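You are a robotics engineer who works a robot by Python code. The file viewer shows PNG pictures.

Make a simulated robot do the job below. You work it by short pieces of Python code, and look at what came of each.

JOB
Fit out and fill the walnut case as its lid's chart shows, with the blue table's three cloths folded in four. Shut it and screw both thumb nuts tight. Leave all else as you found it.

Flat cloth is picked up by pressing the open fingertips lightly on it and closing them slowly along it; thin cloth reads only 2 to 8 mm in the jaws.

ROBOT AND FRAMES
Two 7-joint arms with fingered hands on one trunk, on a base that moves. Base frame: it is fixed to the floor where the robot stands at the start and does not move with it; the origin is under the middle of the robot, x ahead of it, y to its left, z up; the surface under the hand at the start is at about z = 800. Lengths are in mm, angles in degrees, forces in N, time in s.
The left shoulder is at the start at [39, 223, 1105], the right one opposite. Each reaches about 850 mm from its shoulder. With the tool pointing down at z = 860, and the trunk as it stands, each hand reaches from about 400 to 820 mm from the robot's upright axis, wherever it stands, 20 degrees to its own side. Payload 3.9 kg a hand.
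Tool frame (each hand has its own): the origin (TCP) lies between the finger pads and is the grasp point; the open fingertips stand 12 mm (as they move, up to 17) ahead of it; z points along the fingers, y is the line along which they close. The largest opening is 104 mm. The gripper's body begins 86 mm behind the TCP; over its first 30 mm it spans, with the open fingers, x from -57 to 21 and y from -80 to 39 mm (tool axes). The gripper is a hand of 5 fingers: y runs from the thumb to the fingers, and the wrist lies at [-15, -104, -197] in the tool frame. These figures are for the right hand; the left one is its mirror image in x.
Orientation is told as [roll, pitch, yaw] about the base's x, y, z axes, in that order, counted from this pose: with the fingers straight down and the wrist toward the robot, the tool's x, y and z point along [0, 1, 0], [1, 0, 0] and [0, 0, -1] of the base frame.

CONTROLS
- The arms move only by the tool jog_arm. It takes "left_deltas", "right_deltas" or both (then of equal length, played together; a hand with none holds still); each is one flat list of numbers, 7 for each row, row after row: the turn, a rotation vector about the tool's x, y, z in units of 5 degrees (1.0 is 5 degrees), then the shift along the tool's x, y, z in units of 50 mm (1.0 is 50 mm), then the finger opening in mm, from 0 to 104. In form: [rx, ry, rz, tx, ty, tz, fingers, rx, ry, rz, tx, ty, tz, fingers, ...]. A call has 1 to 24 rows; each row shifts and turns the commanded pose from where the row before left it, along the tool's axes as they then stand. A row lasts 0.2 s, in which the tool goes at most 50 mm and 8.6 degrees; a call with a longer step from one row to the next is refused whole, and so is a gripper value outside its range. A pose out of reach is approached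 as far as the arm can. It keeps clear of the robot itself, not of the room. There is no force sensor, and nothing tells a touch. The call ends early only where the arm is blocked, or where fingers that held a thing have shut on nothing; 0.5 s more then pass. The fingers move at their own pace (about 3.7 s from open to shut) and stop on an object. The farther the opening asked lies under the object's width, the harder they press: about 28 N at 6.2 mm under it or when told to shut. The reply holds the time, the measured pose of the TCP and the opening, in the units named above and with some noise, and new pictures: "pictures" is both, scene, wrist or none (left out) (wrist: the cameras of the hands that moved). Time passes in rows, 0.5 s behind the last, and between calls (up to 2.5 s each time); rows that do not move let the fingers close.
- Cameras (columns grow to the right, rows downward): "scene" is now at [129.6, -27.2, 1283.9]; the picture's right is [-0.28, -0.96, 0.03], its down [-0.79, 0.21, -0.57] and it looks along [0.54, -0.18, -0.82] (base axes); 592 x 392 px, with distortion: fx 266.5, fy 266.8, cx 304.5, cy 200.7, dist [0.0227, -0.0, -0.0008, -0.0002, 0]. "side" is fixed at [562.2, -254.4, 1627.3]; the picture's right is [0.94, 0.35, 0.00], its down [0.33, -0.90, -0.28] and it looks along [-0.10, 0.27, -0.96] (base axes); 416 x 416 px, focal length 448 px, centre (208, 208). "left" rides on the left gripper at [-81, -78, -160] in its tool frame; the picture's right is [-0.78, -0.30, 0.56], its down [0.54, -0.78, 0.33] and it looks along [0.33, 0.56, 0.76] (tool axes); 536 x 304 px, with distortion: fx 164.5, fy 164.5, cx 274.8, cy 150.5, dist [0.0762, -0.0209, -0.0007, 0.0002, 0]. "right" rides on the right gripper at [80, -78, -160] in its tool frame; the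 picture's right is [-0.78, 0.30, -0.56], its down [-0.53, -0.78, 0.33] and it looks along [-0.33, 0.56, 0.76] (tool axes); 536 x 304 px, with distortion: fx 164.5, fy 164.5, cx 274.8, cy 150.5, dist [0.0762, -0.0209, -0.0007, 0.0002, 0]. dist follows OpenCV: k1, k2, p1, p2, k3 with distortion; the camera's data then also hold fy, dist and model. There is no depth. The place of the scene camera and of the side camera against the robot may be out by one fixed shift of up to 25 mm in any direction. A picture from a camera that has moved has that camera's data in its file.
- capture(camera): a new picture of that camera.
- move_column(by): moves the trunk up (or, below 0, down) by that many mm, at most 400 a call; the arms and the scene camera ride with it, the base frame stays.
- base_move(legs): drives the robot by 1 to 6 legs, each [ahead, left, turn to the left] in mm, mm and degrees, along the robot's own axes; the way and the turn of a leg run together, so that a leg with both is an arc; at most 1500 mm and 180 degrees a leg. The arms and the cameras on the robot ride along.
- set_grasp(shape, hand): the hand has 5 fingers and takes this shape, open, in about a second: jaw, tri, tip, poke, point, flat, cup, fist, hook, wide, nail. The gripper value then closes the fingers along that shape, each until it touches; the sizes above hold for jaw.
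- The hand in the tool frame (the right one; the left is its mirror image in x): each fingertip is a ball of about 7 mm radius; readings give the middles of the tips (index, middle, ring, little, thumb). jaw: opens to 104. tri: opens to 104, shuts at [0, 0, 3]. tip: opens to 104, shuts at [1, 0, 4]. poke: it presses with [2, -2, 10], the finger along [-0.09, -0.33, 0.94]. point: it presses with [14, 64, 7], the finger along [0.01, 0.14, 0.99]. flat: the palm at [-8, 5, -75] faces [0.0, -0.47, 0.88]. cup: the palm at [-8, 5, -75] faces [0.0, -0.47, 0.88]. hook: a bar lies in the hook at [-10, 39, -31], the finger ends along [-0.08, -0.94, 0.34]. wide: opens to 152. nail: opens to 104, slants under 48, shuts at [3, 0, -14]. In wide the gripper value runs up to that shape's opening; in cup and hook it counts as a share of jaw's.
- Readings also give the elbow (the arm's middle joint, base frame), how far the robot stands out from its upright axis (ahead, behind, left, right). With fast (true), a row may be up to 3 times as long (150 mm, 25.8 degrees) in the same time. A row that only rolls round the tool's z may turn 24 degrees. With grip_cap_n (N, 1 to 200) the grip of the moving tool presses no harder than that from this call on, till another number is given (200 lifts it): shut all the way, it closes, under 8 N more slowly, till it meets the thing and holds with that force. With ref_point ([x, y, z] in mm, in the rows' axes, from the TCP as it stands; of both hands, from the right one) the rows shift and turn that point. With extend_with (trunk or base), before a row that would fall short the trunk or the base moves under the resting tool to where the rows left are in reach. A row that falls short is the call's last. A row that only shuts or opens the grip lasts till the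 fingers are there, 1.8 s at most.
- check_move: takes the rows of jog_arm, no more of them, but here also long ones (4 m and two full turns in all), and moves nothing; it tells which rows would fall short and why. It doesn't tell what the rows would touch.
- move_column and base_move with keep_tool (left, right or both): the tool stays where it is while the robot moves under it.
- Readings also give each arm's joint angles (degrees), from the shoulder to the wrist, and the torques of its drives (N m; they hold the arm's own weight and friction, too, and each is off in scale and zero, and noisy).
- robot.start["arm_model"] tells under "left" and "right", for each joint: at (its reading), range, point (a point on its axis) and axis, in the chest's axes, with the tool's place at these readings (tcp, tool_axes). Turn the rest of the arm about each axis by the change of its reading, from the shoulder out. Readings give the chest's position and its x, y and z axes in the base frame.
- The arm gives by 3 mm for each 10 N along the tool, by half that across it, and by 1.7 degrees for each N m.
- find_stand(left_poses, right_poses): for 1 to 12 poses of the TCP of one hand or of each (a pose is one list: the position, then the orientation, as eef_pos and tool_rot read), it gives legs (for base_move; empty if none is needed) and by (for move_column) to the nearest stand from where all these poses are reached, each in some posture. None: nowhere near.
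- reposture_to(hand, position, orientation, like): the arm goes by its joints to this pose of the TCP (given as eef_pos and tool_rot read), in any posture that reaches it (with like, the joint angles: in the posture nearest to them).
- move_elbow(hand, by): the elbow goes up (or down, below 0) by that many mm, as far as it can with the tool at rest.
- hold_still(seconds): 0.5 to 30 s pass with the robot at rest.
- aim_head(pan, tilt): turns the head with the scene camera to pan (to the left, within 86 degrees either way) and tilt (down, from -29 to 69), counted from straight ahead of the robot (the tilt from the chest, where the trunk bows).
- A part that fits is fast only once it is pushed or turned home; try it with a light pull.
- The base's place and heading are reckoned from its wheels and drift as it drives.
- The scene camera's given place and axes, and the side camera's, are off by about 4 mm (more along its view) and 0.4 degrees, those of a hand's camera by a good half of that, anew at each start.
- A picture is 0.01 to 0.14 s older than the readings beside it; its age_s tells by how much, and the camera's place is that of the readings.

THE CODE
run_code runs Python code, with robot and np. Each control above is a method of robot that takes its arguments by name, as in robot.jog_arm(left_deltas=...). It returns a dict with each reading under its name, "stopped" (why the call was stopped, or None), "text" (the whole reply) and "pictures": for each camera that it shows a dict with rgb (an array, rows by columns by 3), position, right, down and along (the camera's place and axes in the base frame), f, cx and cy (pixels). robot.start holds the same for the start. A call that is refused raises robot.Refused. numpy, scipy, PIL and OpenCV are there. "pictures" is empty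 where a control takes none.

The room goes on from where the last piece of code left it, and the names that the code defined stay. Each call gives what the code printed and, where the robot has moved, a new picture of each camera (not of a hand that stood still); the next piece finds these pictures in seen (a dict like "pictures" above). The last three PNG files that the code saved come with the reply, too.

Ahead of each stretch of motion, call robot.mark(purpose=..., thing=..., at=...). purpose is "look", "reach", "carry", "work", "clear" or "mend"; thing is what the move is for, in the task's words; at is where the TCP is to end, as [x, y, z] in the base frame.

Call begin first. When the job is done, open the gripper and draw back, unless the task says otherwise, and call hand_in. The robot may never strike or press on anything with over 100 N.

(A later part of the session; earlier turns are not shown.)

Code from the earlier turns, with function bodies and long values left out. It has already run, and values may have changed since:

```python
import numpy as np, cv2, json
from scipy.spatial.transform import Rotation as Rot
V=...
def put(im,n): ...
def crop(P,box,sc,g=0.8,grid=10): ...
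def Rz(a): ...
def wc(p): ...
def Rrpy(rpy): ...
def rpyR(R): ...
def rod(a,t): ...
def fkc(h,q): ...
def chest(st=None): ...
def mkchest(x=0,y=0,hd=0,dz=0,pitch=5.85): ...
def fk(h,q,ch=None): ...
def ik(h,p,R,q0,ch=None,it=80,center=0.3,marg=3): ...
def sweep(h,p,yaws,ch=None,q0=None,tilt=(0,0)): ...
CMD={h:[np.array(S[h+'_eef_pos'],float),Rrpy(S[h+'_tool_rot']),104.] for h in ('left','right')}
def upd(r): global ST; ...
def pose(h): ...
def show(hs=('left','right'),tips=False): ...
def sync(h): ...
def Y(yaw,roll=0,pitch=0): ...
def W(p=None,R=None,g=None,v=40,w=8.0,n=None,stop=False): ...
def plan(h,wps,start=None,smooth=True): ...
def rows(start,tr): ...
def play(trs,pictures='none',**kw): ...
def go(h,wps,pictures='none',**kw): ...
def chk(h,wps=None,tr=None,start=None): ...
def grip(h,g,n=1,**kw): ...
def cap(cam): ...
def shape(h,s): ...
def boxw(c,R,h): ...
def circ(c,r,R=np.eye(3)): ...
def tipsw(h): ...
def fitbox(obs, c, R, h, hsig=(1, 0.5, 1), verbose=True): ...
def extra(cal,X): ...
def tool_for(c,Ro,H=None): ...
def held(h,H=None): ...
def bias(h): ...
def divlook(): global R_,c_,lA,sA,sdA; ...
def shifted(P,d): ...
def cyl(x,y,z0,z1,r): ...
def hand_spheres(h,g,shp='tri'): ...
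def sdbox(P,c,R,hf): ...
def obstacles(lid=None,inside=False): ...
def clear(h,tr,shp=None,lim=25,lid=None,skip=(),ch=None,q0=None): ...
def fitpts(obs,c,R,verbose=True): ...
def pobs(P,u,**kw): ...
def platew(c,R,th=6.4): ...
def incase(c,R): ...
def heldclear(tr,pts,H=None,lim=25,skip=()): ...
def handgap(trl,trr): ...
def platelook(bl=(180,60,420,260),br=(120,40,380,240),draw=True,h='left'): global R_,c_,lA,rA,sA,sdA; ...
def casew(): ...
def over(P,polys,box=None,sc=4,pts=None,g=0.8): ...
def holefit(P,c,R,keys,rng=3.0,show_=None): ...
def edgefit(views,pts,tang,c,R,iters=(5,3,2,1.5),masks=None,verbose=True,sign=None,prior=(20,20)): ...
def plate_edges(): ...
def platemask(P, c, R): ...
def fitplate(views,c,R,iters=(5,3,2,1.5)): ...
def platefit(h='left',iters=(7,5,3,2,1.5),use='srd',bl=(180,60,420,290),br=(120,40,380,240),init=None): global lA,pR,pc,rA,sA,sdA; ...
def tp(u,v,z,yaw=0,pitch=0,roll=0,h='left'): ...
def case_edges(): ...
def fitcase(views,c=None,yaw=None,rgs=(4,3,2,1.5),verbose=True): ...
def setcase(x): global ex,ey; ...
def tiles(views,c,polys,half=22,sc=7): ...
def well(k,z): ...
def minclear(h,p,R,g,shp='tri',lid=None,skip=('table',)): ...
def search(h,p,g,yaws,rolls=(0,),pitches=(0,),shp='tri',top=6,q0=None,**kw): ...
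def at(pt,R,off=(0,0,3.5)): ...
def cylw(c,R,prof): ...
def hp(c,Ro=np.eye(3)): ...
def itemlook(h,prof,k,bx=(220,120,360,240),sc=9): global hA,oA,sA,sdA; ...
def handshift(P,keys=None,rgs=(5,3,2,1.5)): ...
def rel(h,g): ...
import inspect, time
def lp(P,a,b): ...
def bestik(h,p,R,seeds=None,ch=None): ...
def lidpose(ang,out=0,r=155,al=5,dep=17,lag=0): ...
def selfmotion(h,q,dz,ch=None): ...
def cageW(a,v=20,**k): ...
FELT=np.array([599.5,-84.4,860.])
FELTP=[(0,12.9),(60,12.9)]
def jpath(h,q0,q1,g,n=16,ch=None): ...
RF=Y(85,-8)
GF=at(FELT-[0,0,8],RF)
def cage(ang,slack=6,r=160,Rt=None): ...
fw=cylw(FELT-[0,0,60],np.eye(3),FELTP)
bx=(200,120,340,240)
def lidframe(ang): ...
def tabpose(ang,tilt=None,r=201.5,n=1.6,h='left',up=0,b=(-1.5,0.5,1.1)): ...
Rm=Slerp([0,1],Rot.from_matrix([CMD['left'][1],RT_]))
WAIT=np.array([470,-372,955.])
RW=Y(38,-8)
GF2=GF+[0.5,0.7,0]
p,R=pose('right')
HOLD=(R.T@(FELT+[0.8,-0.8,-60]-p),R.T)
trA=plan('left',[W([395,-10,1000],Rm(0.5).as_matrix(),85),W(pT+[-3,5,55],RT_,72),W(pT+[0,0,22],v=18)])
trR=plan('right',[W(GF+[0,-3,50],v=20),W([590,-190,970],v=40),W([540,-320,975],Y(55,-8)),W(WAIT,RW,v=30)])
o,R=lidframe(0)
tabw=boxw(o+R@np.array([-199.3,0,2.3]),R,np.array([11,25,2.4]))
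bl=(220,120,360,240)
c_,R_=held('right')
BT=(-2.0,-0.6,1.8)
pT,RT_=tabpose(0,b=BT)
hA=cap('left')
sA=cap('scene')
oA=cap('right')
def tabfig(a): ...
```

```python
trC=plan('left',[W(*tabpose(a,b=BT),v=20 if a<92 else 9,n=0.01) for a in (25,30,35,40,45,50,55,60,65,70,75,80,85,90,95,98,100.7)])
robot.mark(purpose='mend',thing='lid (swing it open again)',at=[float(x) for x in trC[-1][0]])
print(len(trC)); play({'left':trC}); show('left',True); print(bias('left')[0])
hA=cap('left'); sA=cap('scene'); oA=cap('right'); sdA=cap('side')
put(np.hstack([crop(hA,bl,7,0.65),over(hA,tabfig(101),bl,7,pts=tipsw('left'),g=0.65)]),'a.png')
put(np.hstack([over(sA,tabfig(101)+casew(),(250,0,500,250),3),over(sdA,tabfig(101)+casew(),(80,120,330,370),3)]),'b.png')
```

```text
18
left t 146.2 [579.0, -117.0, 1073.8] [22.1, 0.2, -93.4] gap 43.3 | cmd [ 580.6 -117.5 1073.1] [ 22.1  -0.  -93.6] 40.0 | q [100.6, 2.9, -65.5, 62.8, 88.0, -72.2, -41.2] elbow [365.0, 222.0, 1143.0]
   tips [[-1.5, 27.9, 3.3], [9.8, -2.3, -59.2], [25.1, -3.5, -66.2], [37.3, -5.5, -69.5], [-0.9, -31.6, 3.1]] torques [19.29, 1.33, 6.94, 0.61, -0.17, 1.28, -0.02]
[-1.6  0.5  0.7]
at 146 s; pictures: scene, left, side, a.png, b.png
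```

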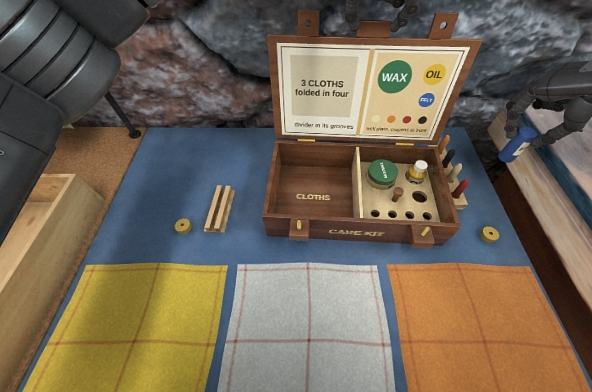

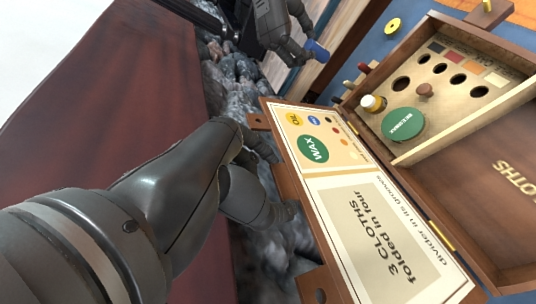

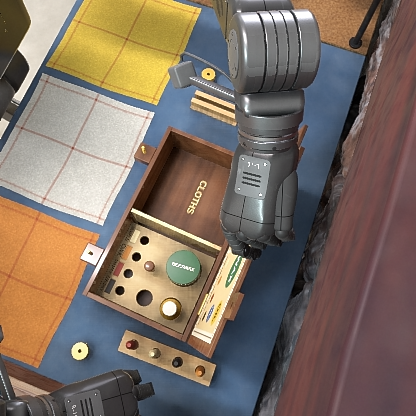

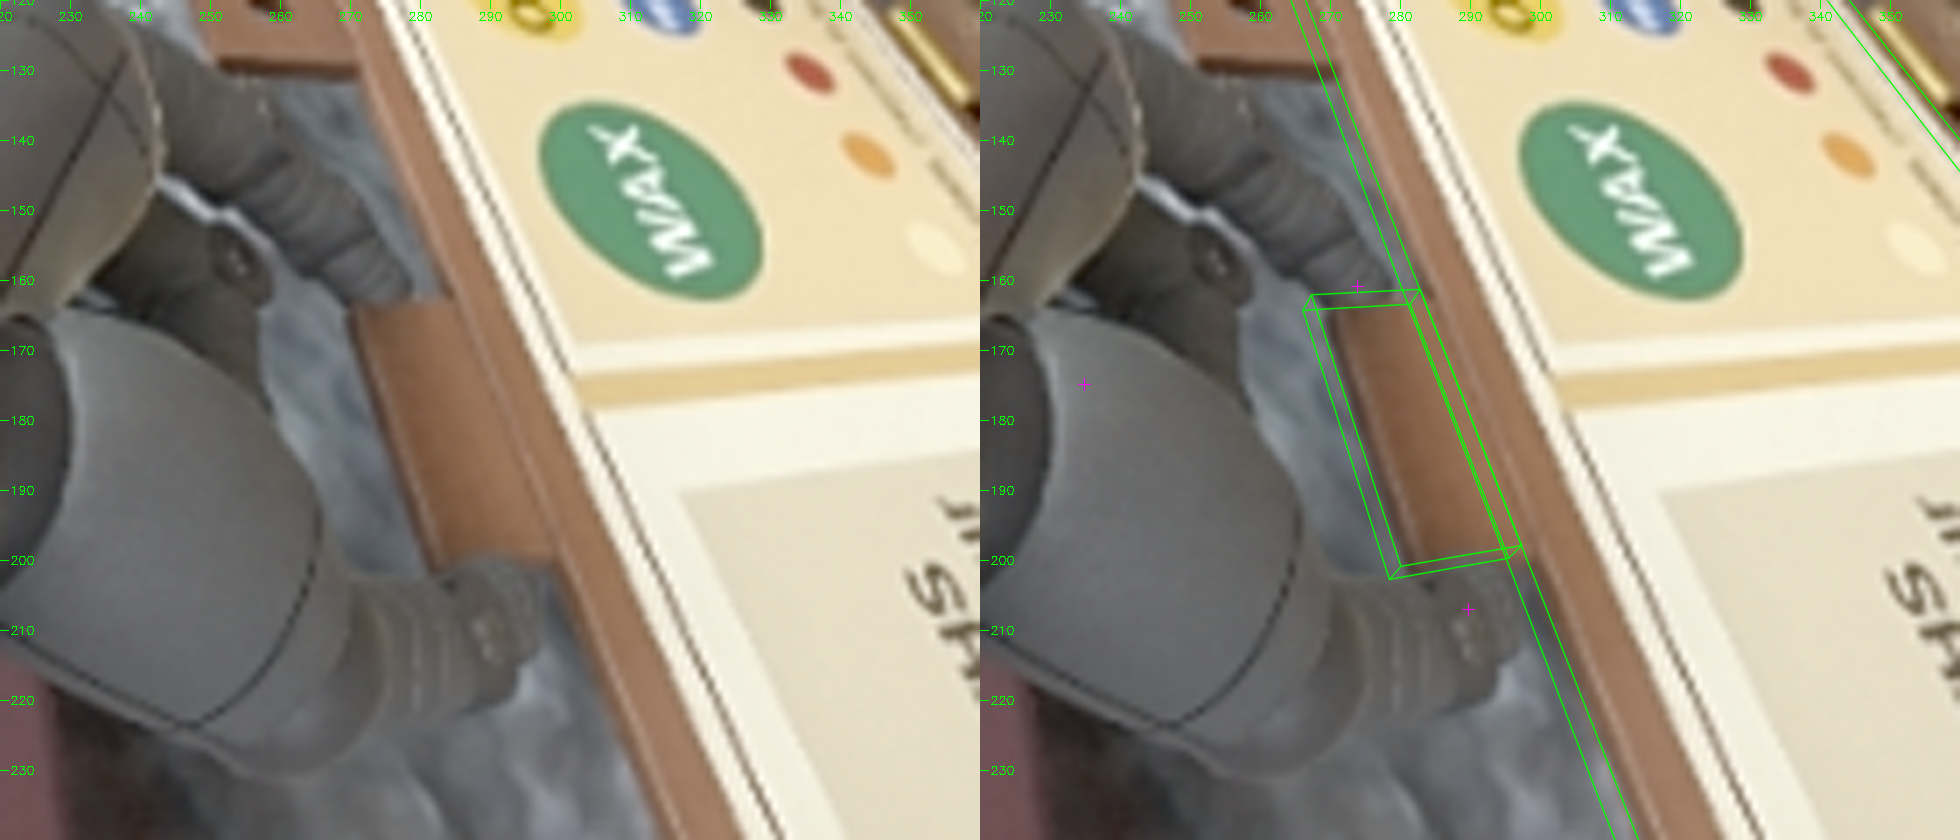

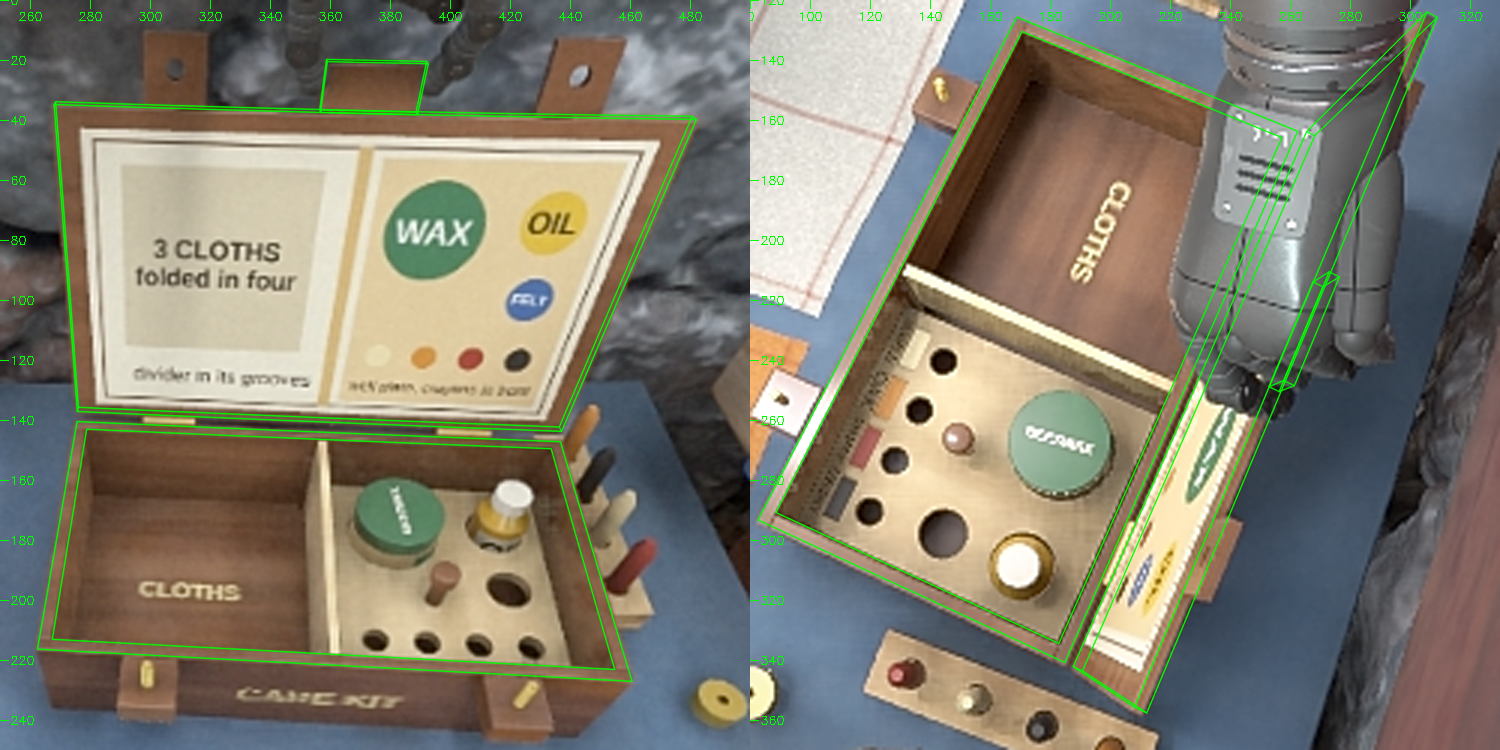

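```python
go('left',[W(*tabpose(102.3,b=BT),v=5,n=0.01)])
LP=np.array([420,215,1010.]); RLP=Y(-35)
robot.mark(purpose='clear',thing='lid',at=[float(x) for x in LP])
play({'left':rel('left',62)})
p0,R0=CMD['left'][0].copy(),CMD['left'][1]
trL=plan('left',[W(p0+[-3,0,32],v=18),W([510,-60,1105],v=40),W(LP,RLP,62)])
clear('left',trL)
p,R=pose('right'); HOLD=(HOLD[0]+np.array([-1.2,-1.0,0]),HOLD[1])
db=np.array([0.2,0.1,0.3])
Ro=Rz(36-85); wv=well('felt',839)+[1,1.5,0]
pa,Ra=hp([455,-320,900],Ro); pb,_=hp([wv[0],wv[1]-12,897],Ro); pc,_=hp(wv+[0,0,35],Ro); pd,_=hp(wv,Ro)
trR=plan('right',[W(pa,Ra,v=30),W(pb,v=30),W(pc,v=20),W(pd,v=14)])
clear('right',trR); heldclear(trR,[[13*np.cos(a),13*np.sin(a),z] for a in np.linspace(0,6.28,12) for z in (0,30)])
trR2=[tuple(CMD['right'])]*3+trR; handgap(trL,trR2)
play({'left':trL[:3]})
robot.mark(purpose='carry',thing='felt roll',at=[float(x) for x in pd-[0,0,30]])
play({'left':trL[3:],'right':trR}); show(); print(bias('right')[0])
itemlook('right',FELTP,'felt',bx=(190,120,330,240)); sh=handshift(hA)
```

```text
ik err 0.0 margin 19 end q [ 97.  69. -71. 125.  89. -72.  23.] {'lid': (9.8, 'finger', 0), 'lugs': (-10.8, 'finger', 0)}
ik err 0.0 margin 15 end q [ 85.  71. -81. 129.  65. -60.  25.] {'rwall': (22.1, 'thumb', 9), 'oilcap': (23.3, 'finger', 9)}
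held {'rwall': (15.7, 5), 'oil': (20.3, 9)}
hands (185, 'finger', 'palm', 0)
left t 153.0 [418.3, 215.8, 1011.1] [-0.2, 0.1, -34.8] gap 65.3 | cmd [ 420.  215. 1010.] [ 1.5 22.3 58.9] 62.0 | q [88.1, 67.5, -59.1, 125.3, 87.2, -77.0, 23.4] elbow [180.0, 519.0, 1097.0]
right t 153.0 [433.8, -232.9, 894.8] [-7.8, 0.1, 36.2] gap 18.0 | cmd [ 434.  -233.8  893.8] [  2.1  30.3 130. ] 12.0 | q [86.6, 71.5, -82.3, 128.7, 65.7, -59.5, 23.9] elbow [161.0, -527.0, 1089.0]
[-0.2  0.9  1. ]
model bottom - well [24.3 17.7 14.1]
shift [1.2 0.1] 90 px 0.23
at 153 s; pictures: scene, right, left, side, a.png, b.png
```

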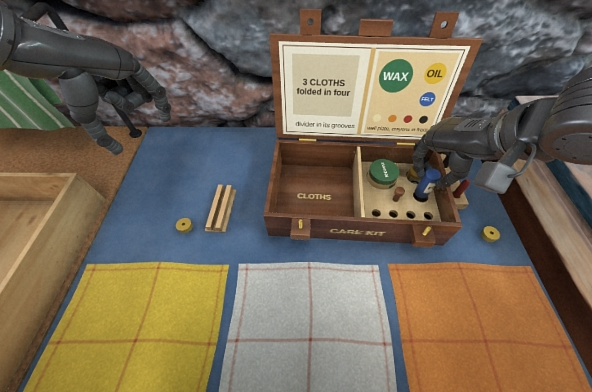

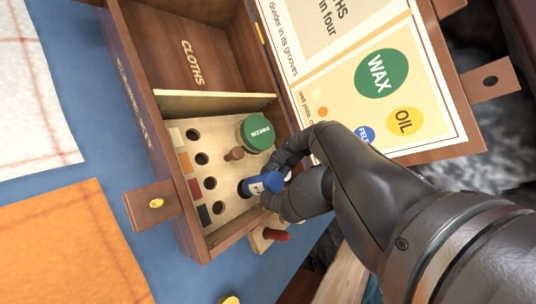

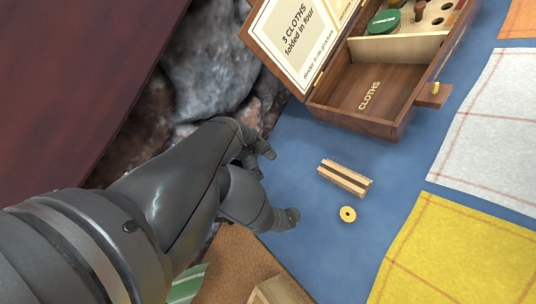

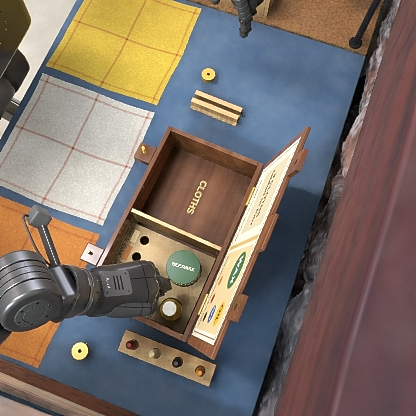

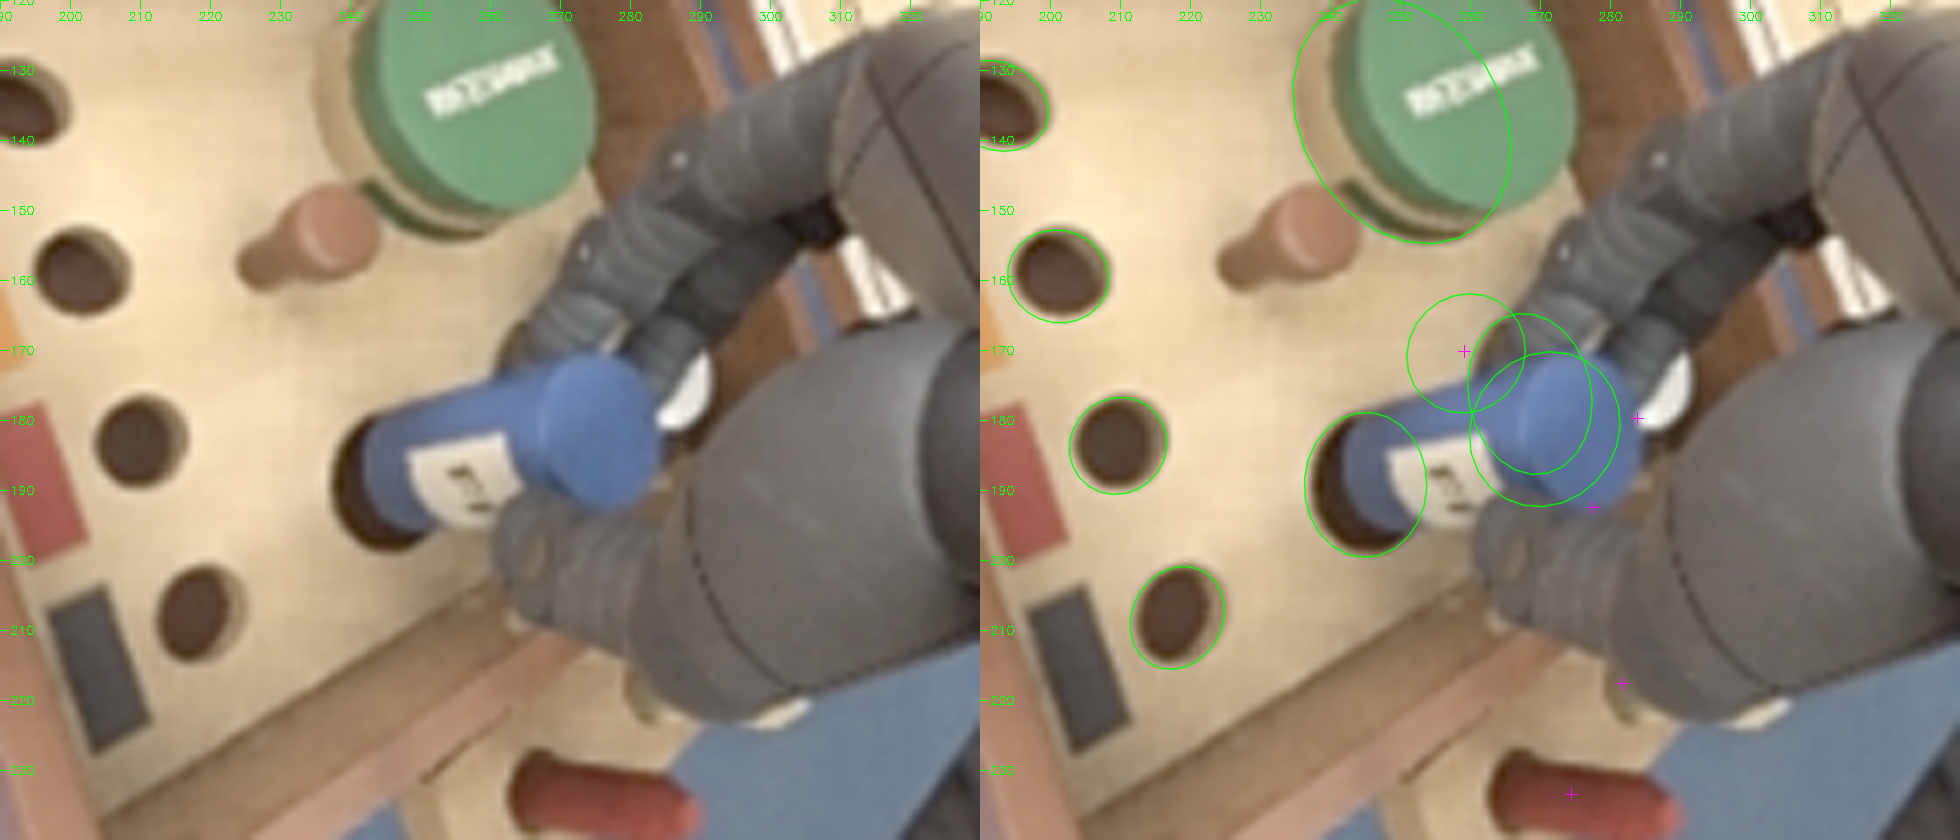

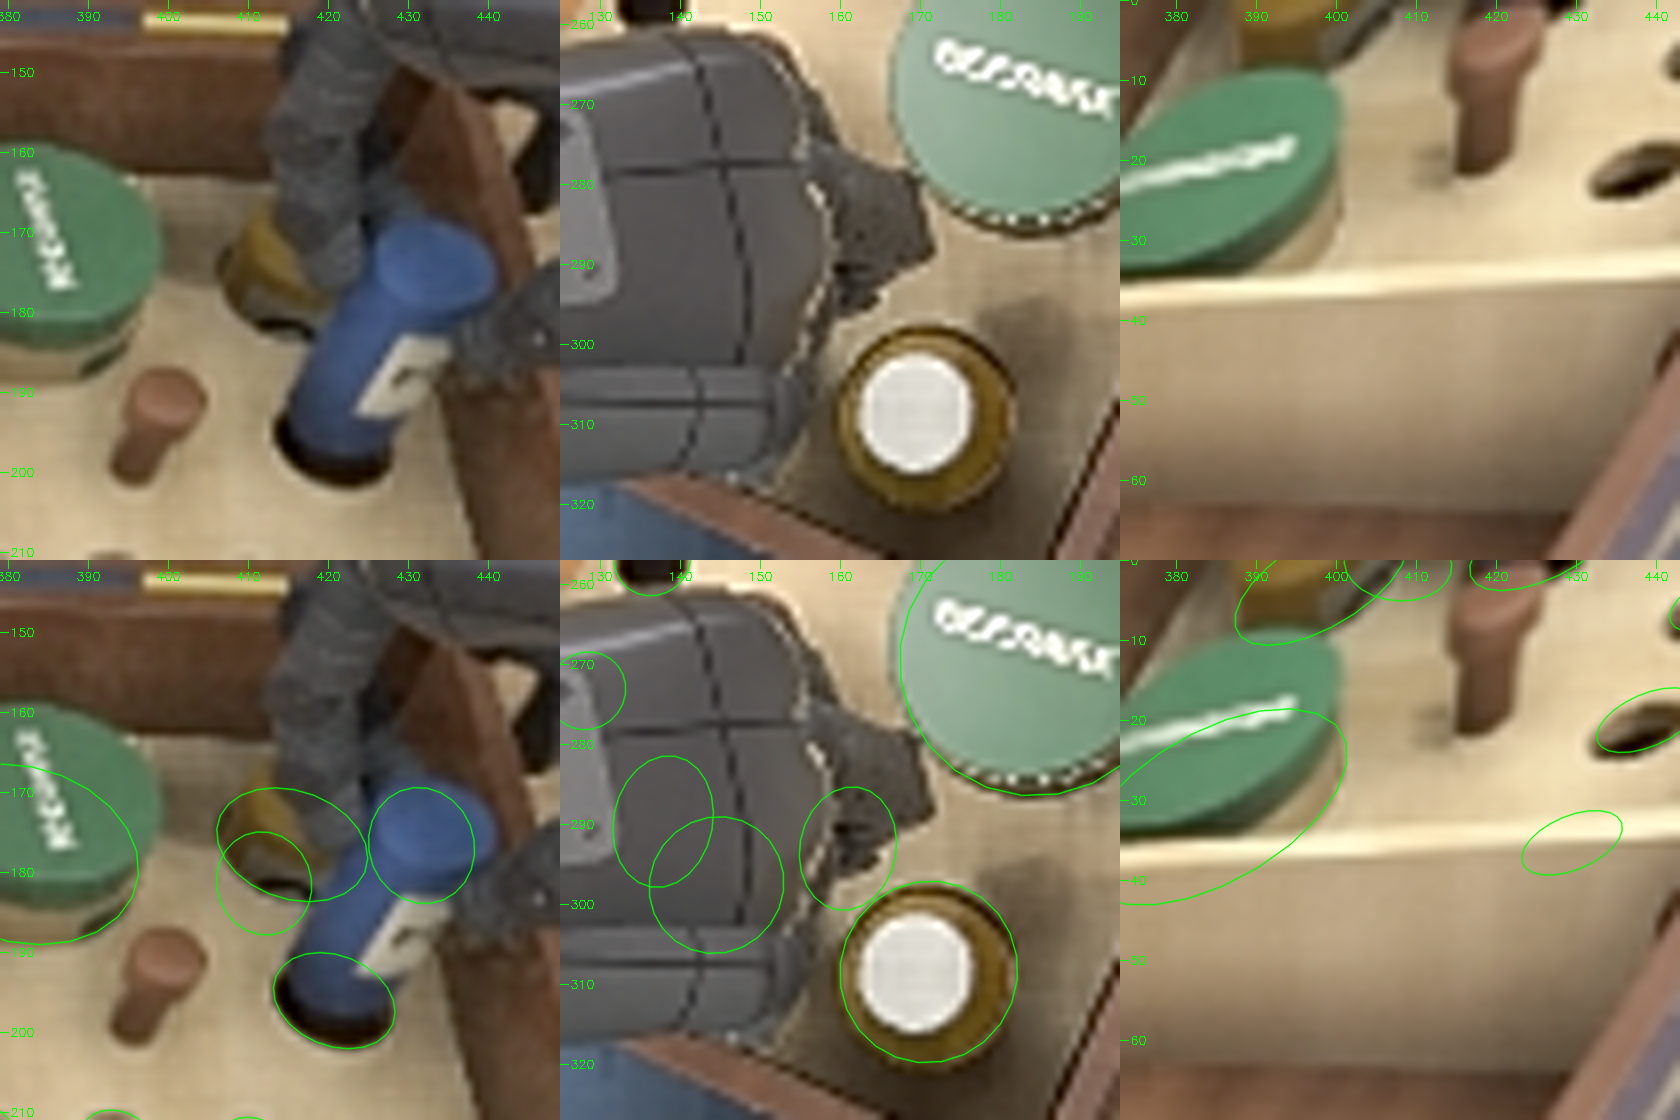

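```python
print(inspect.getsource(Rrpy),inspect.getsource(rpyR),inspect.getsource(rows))
_R0=np.array([[0,1,0],[1,0,0],[0,0,-1.]])
def Rrpy(a): return Rot.from_euler('xyz',a,degrees=True).as_matrix()@_R0
def rpyR(R): return Rot.from_matrix(R@_R0.T).as_euler('xyz',degrees=True)
R0=_R0.copy()
show()
V['l10']=oA
itemlook('right',FELTP,'felt',bx=(190,120,330,240)); sh=handshift(hA); V['r10']=hA
```

```text
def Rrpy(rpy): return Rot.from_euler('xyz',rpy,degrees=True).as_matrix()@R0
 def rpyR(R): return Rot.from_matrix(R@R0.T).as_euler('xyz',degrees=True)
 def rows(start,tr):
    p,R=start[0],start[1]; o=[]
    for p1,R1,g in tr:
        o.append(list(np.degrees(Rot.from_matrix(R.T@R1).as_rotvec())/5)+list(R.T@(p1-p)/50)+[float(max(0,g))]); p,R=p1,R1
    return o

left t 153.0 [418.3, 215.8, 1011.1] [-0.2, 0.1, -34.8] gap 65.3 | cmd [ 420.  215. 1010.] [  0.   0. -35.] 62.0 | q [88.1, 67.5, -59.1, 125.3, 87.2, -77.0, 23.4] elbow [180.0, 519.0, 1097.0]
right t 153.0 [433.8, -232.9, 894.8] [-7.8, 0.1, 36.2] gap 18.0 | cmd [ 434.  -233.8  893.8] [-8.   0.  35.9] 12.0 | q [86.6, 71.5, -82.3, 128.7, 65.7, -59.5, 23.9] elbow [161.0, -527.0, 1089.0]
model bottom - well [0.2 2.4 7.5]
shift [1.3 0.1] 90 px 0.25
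at 153 s; pictures: a.png, b.png
```

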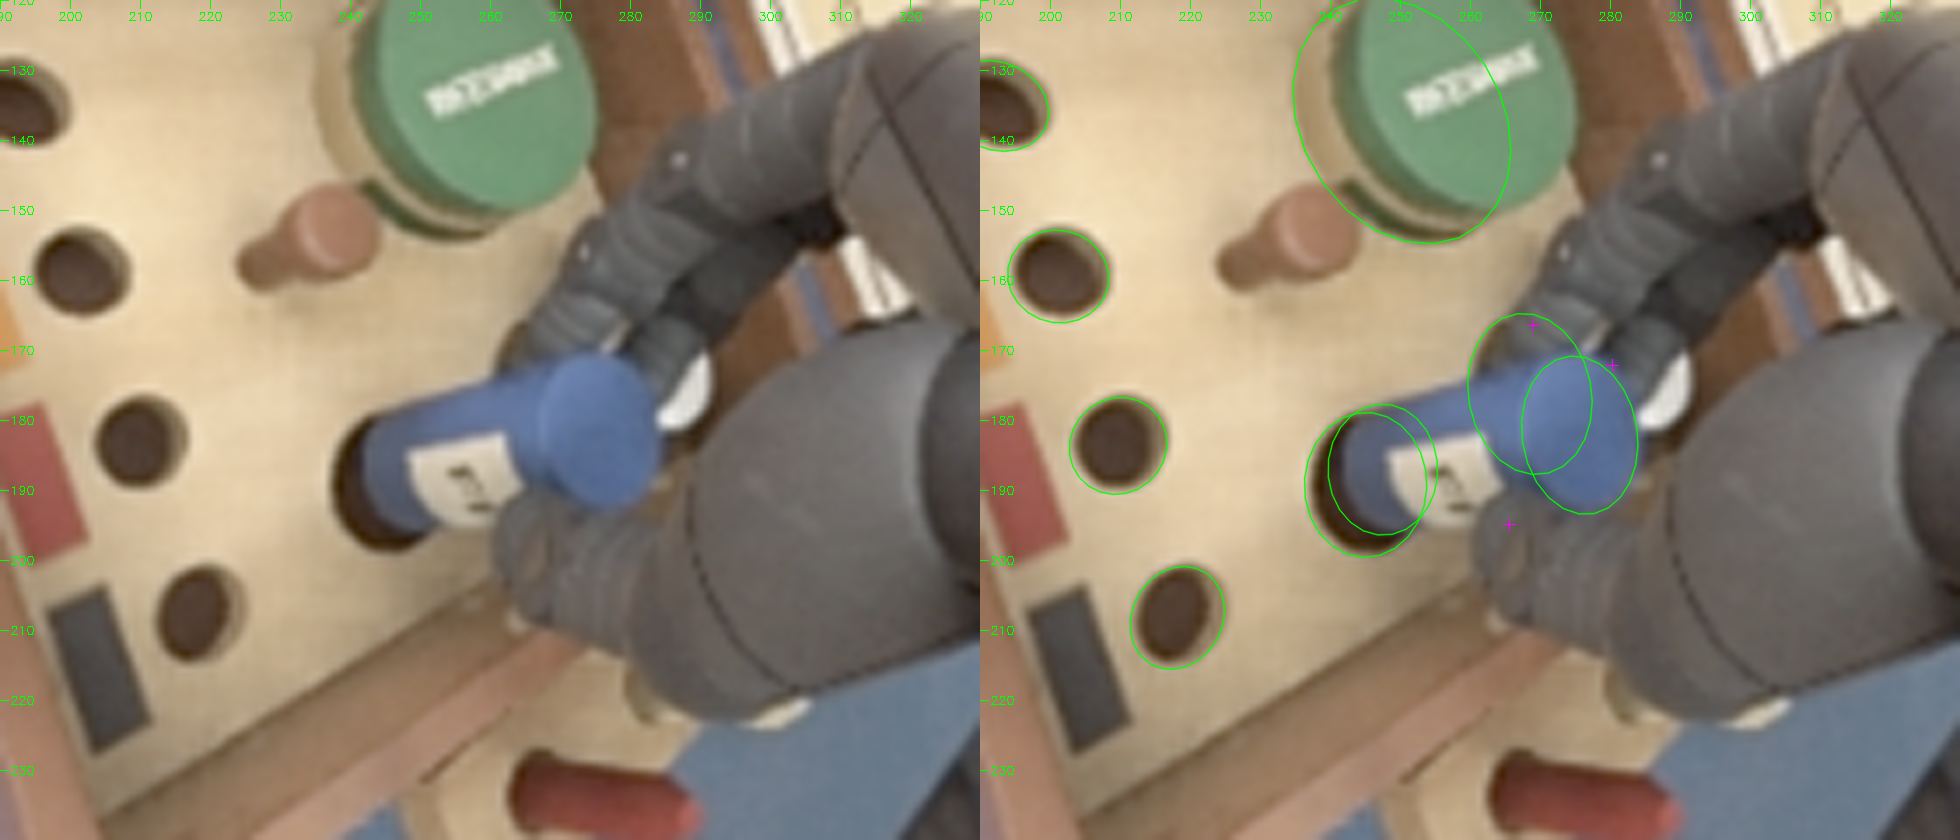

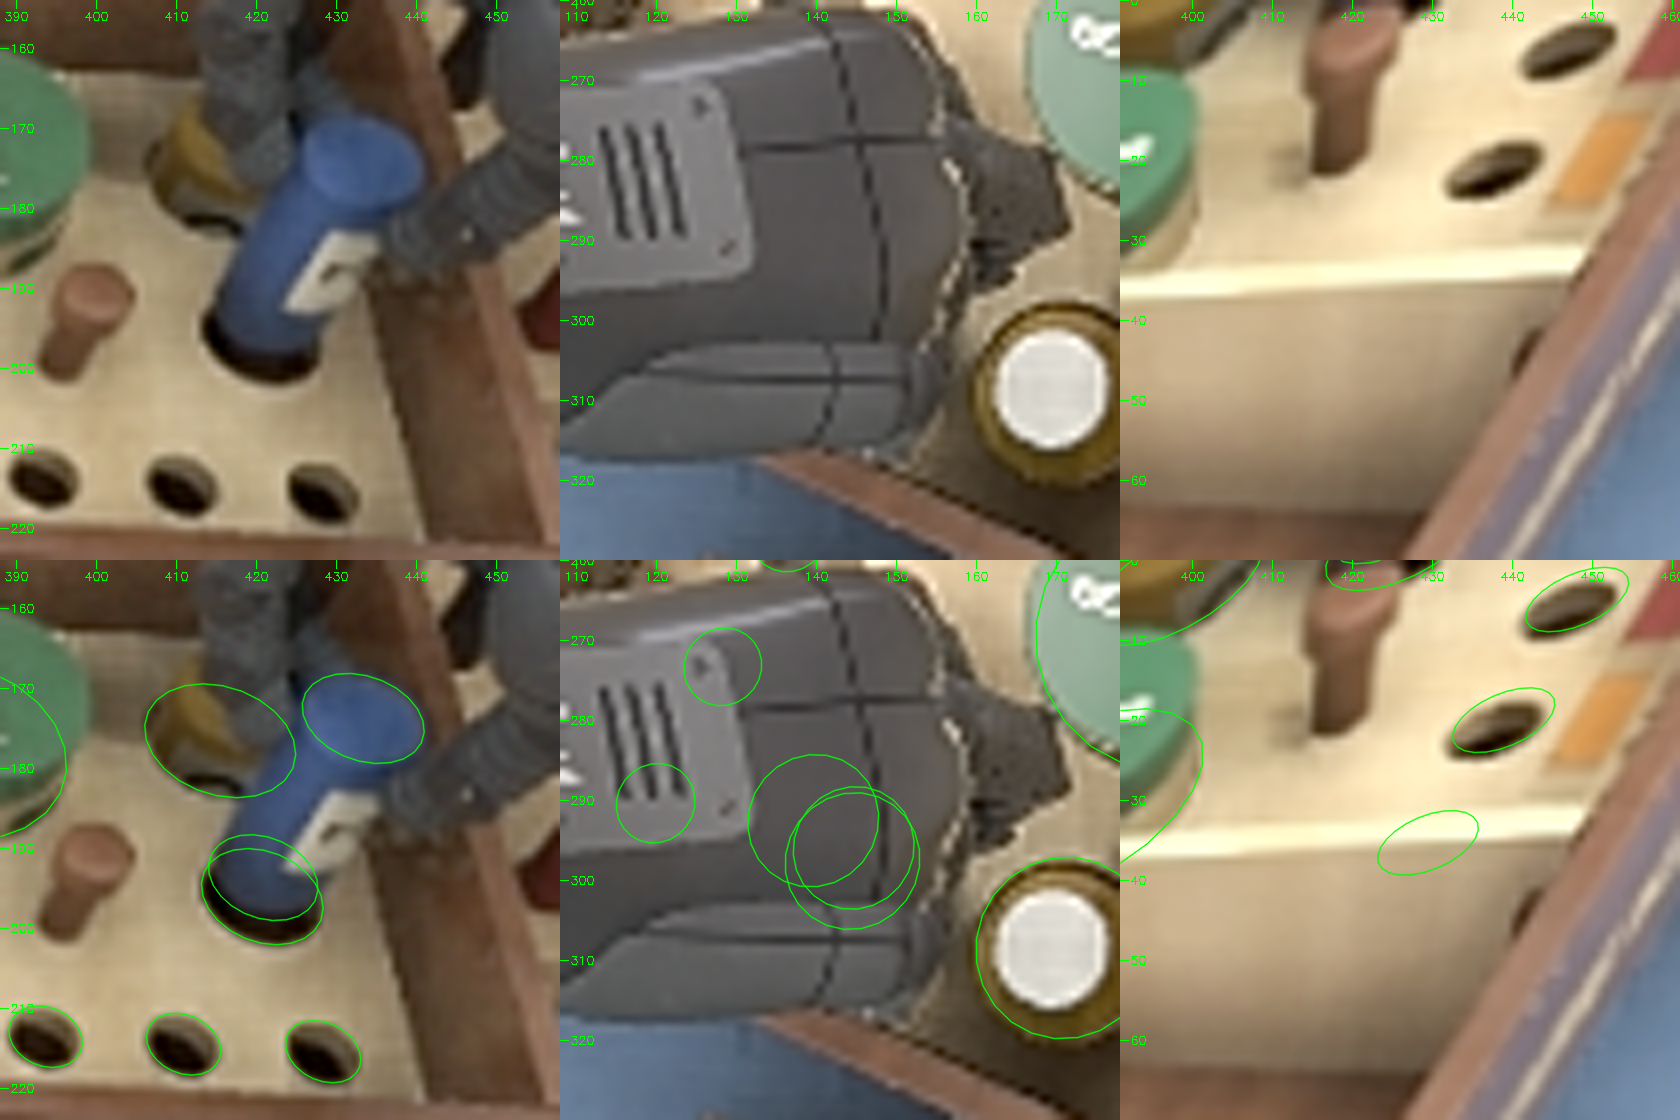

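```python
pA=CMD['right'][0].copy(); dd=np.array([-0.5,-1.5,0])
print(minclear('right',pA+dd+[0,1,-30],CMD['right'][1],28)[:3])
go('right',[W(pA+dd+[0,0,-2],v=4),W(pA+dd+[0,0,-14],v=7),W(pA+dd+[0,0,-30.5],v=9)]); show('right'); print(bias('right')[0])
itemlook('right',FELTP,'felt',bx=(190,120,330,240))
```

```text
[(4.0, 'oilcap', 'finger'), (8.9, 'rwall', 'thumb'), (10.7, 'oil', 'finger')]
right t 155.0 [433.0, -235.0, 864.1] [-7.8, 0.1, 36.2] gap 18.0 | cmd [ 433.5 -235.3  863.3] [-8.   0.  35.9] 12.0 | q [82.4, 71.6, -84.0, 128.2, 60.5, -55.8, 25.0] elbow [158.0, -528.0, 1079.0]
[-0.5  0.3  0.8]
model bottom - well [ -0.4   0.2 -23.2]
at 155 s; pictures: scene, right, side, a.png, b.png
```

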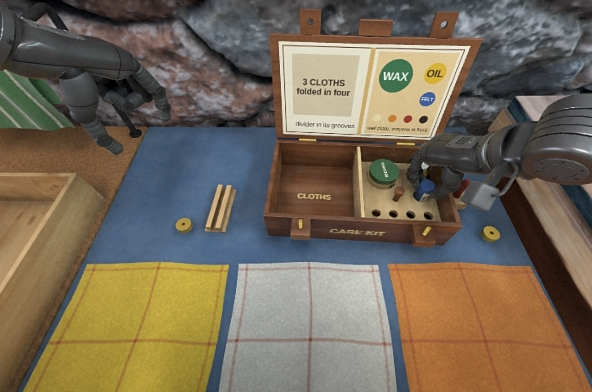

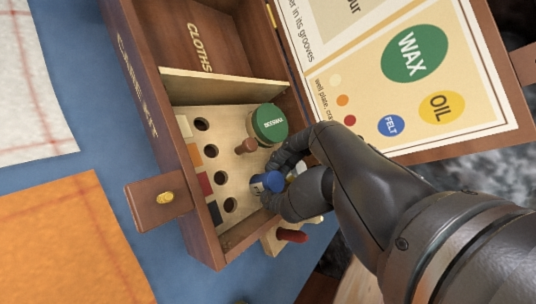

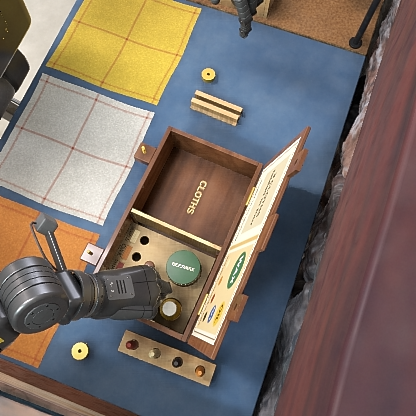

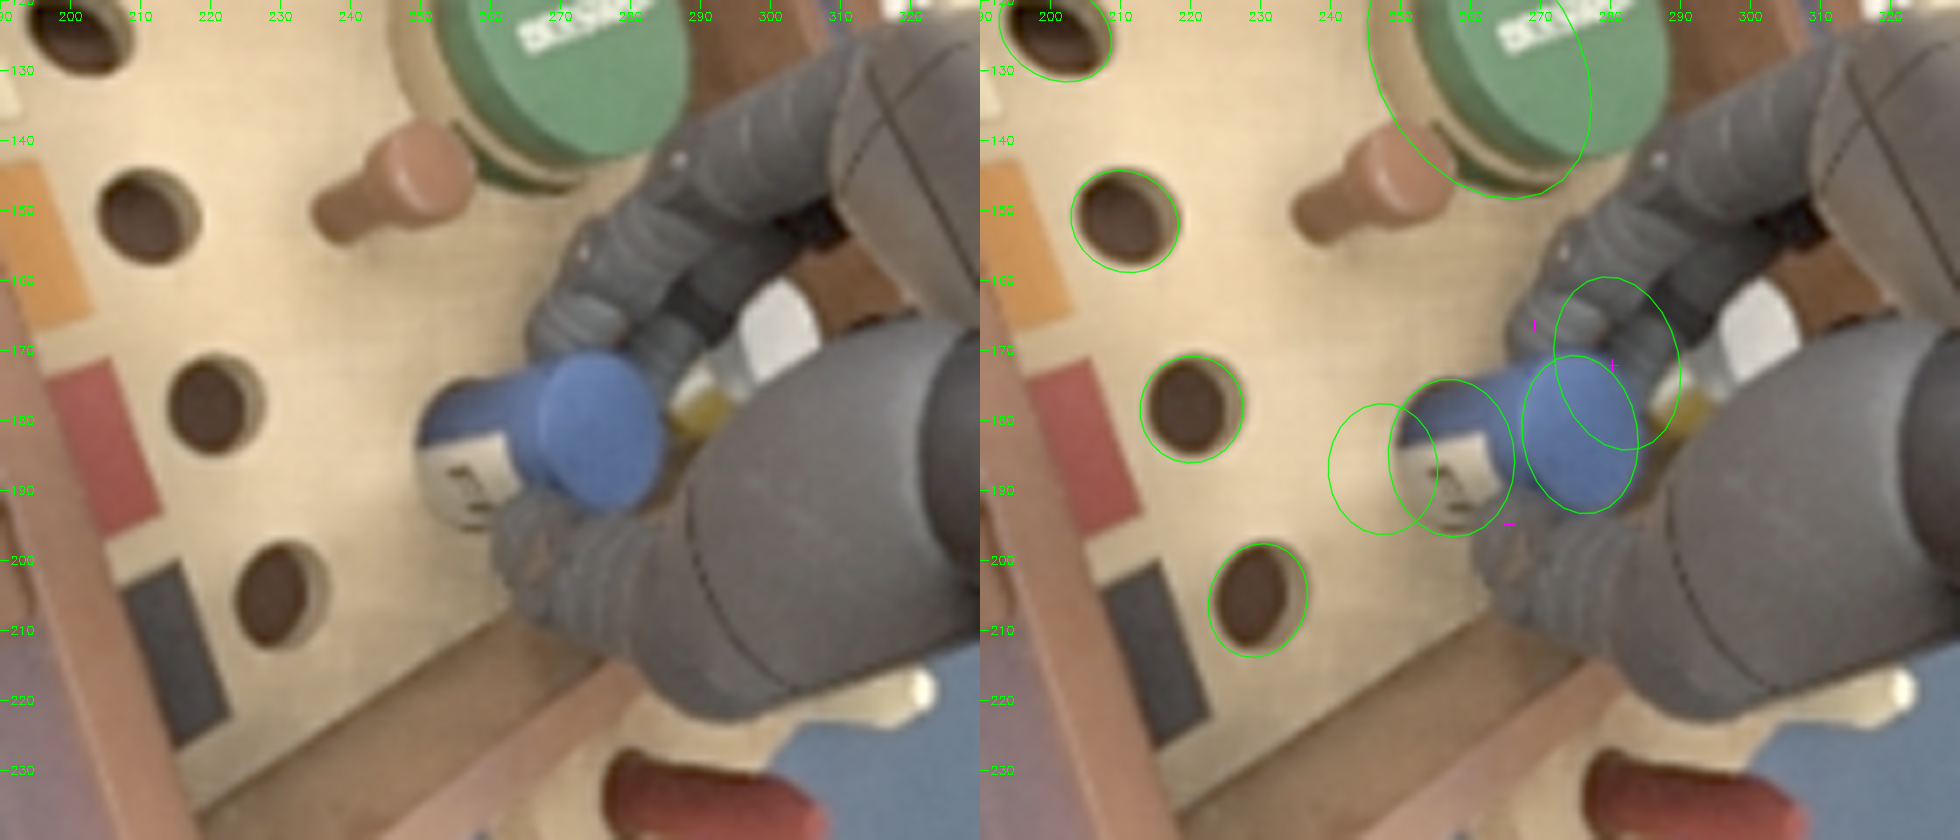

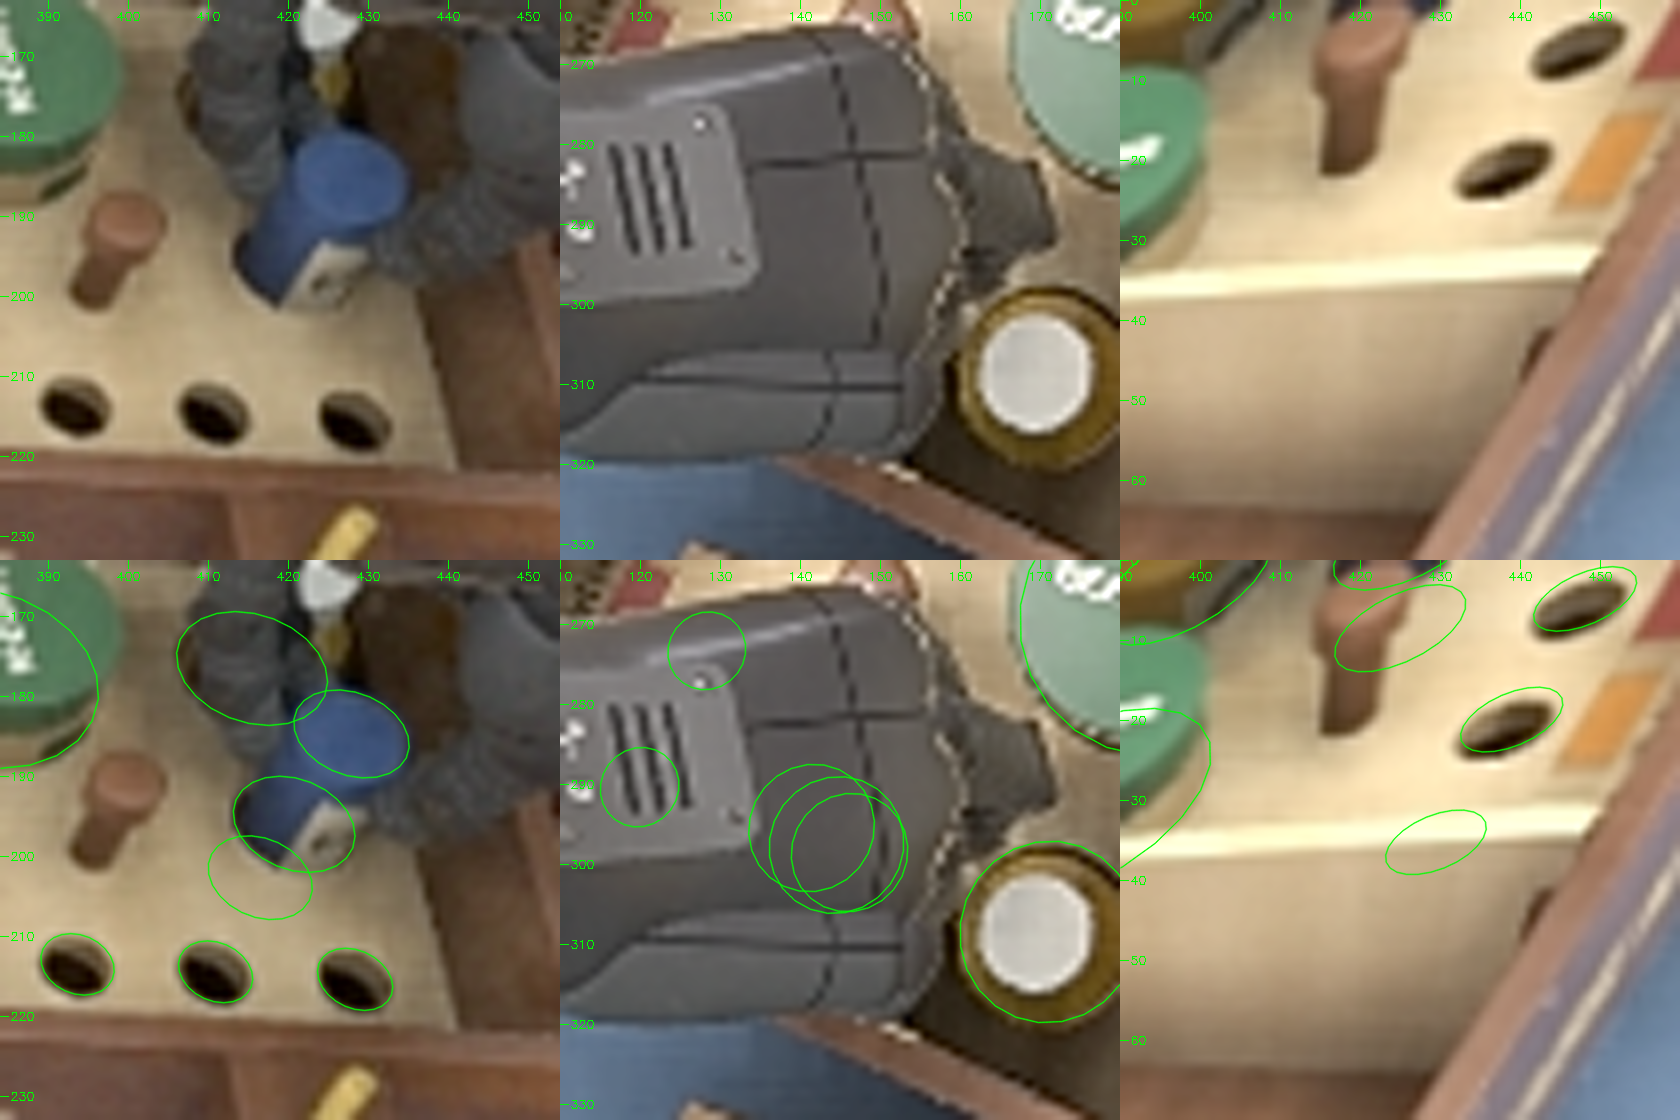

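```python
V['sd11']=sdA
put(np.vstack([crop(sdA,(110,325,225,390),12),]),'a.png')
put(np.vstack([crop(V['r7'],(120,155,240,205),12),crop(V['r9'],(165,130,285,185),12)]),'b.png')
put(np.hstack([crop(V['s5'],(430,128,480,210),10),crop(V['l_oil2'],(278,100,400,182),10)]),'c.png')
```

```text
at 155 s; pictures: a.png, b.png, c.png
```

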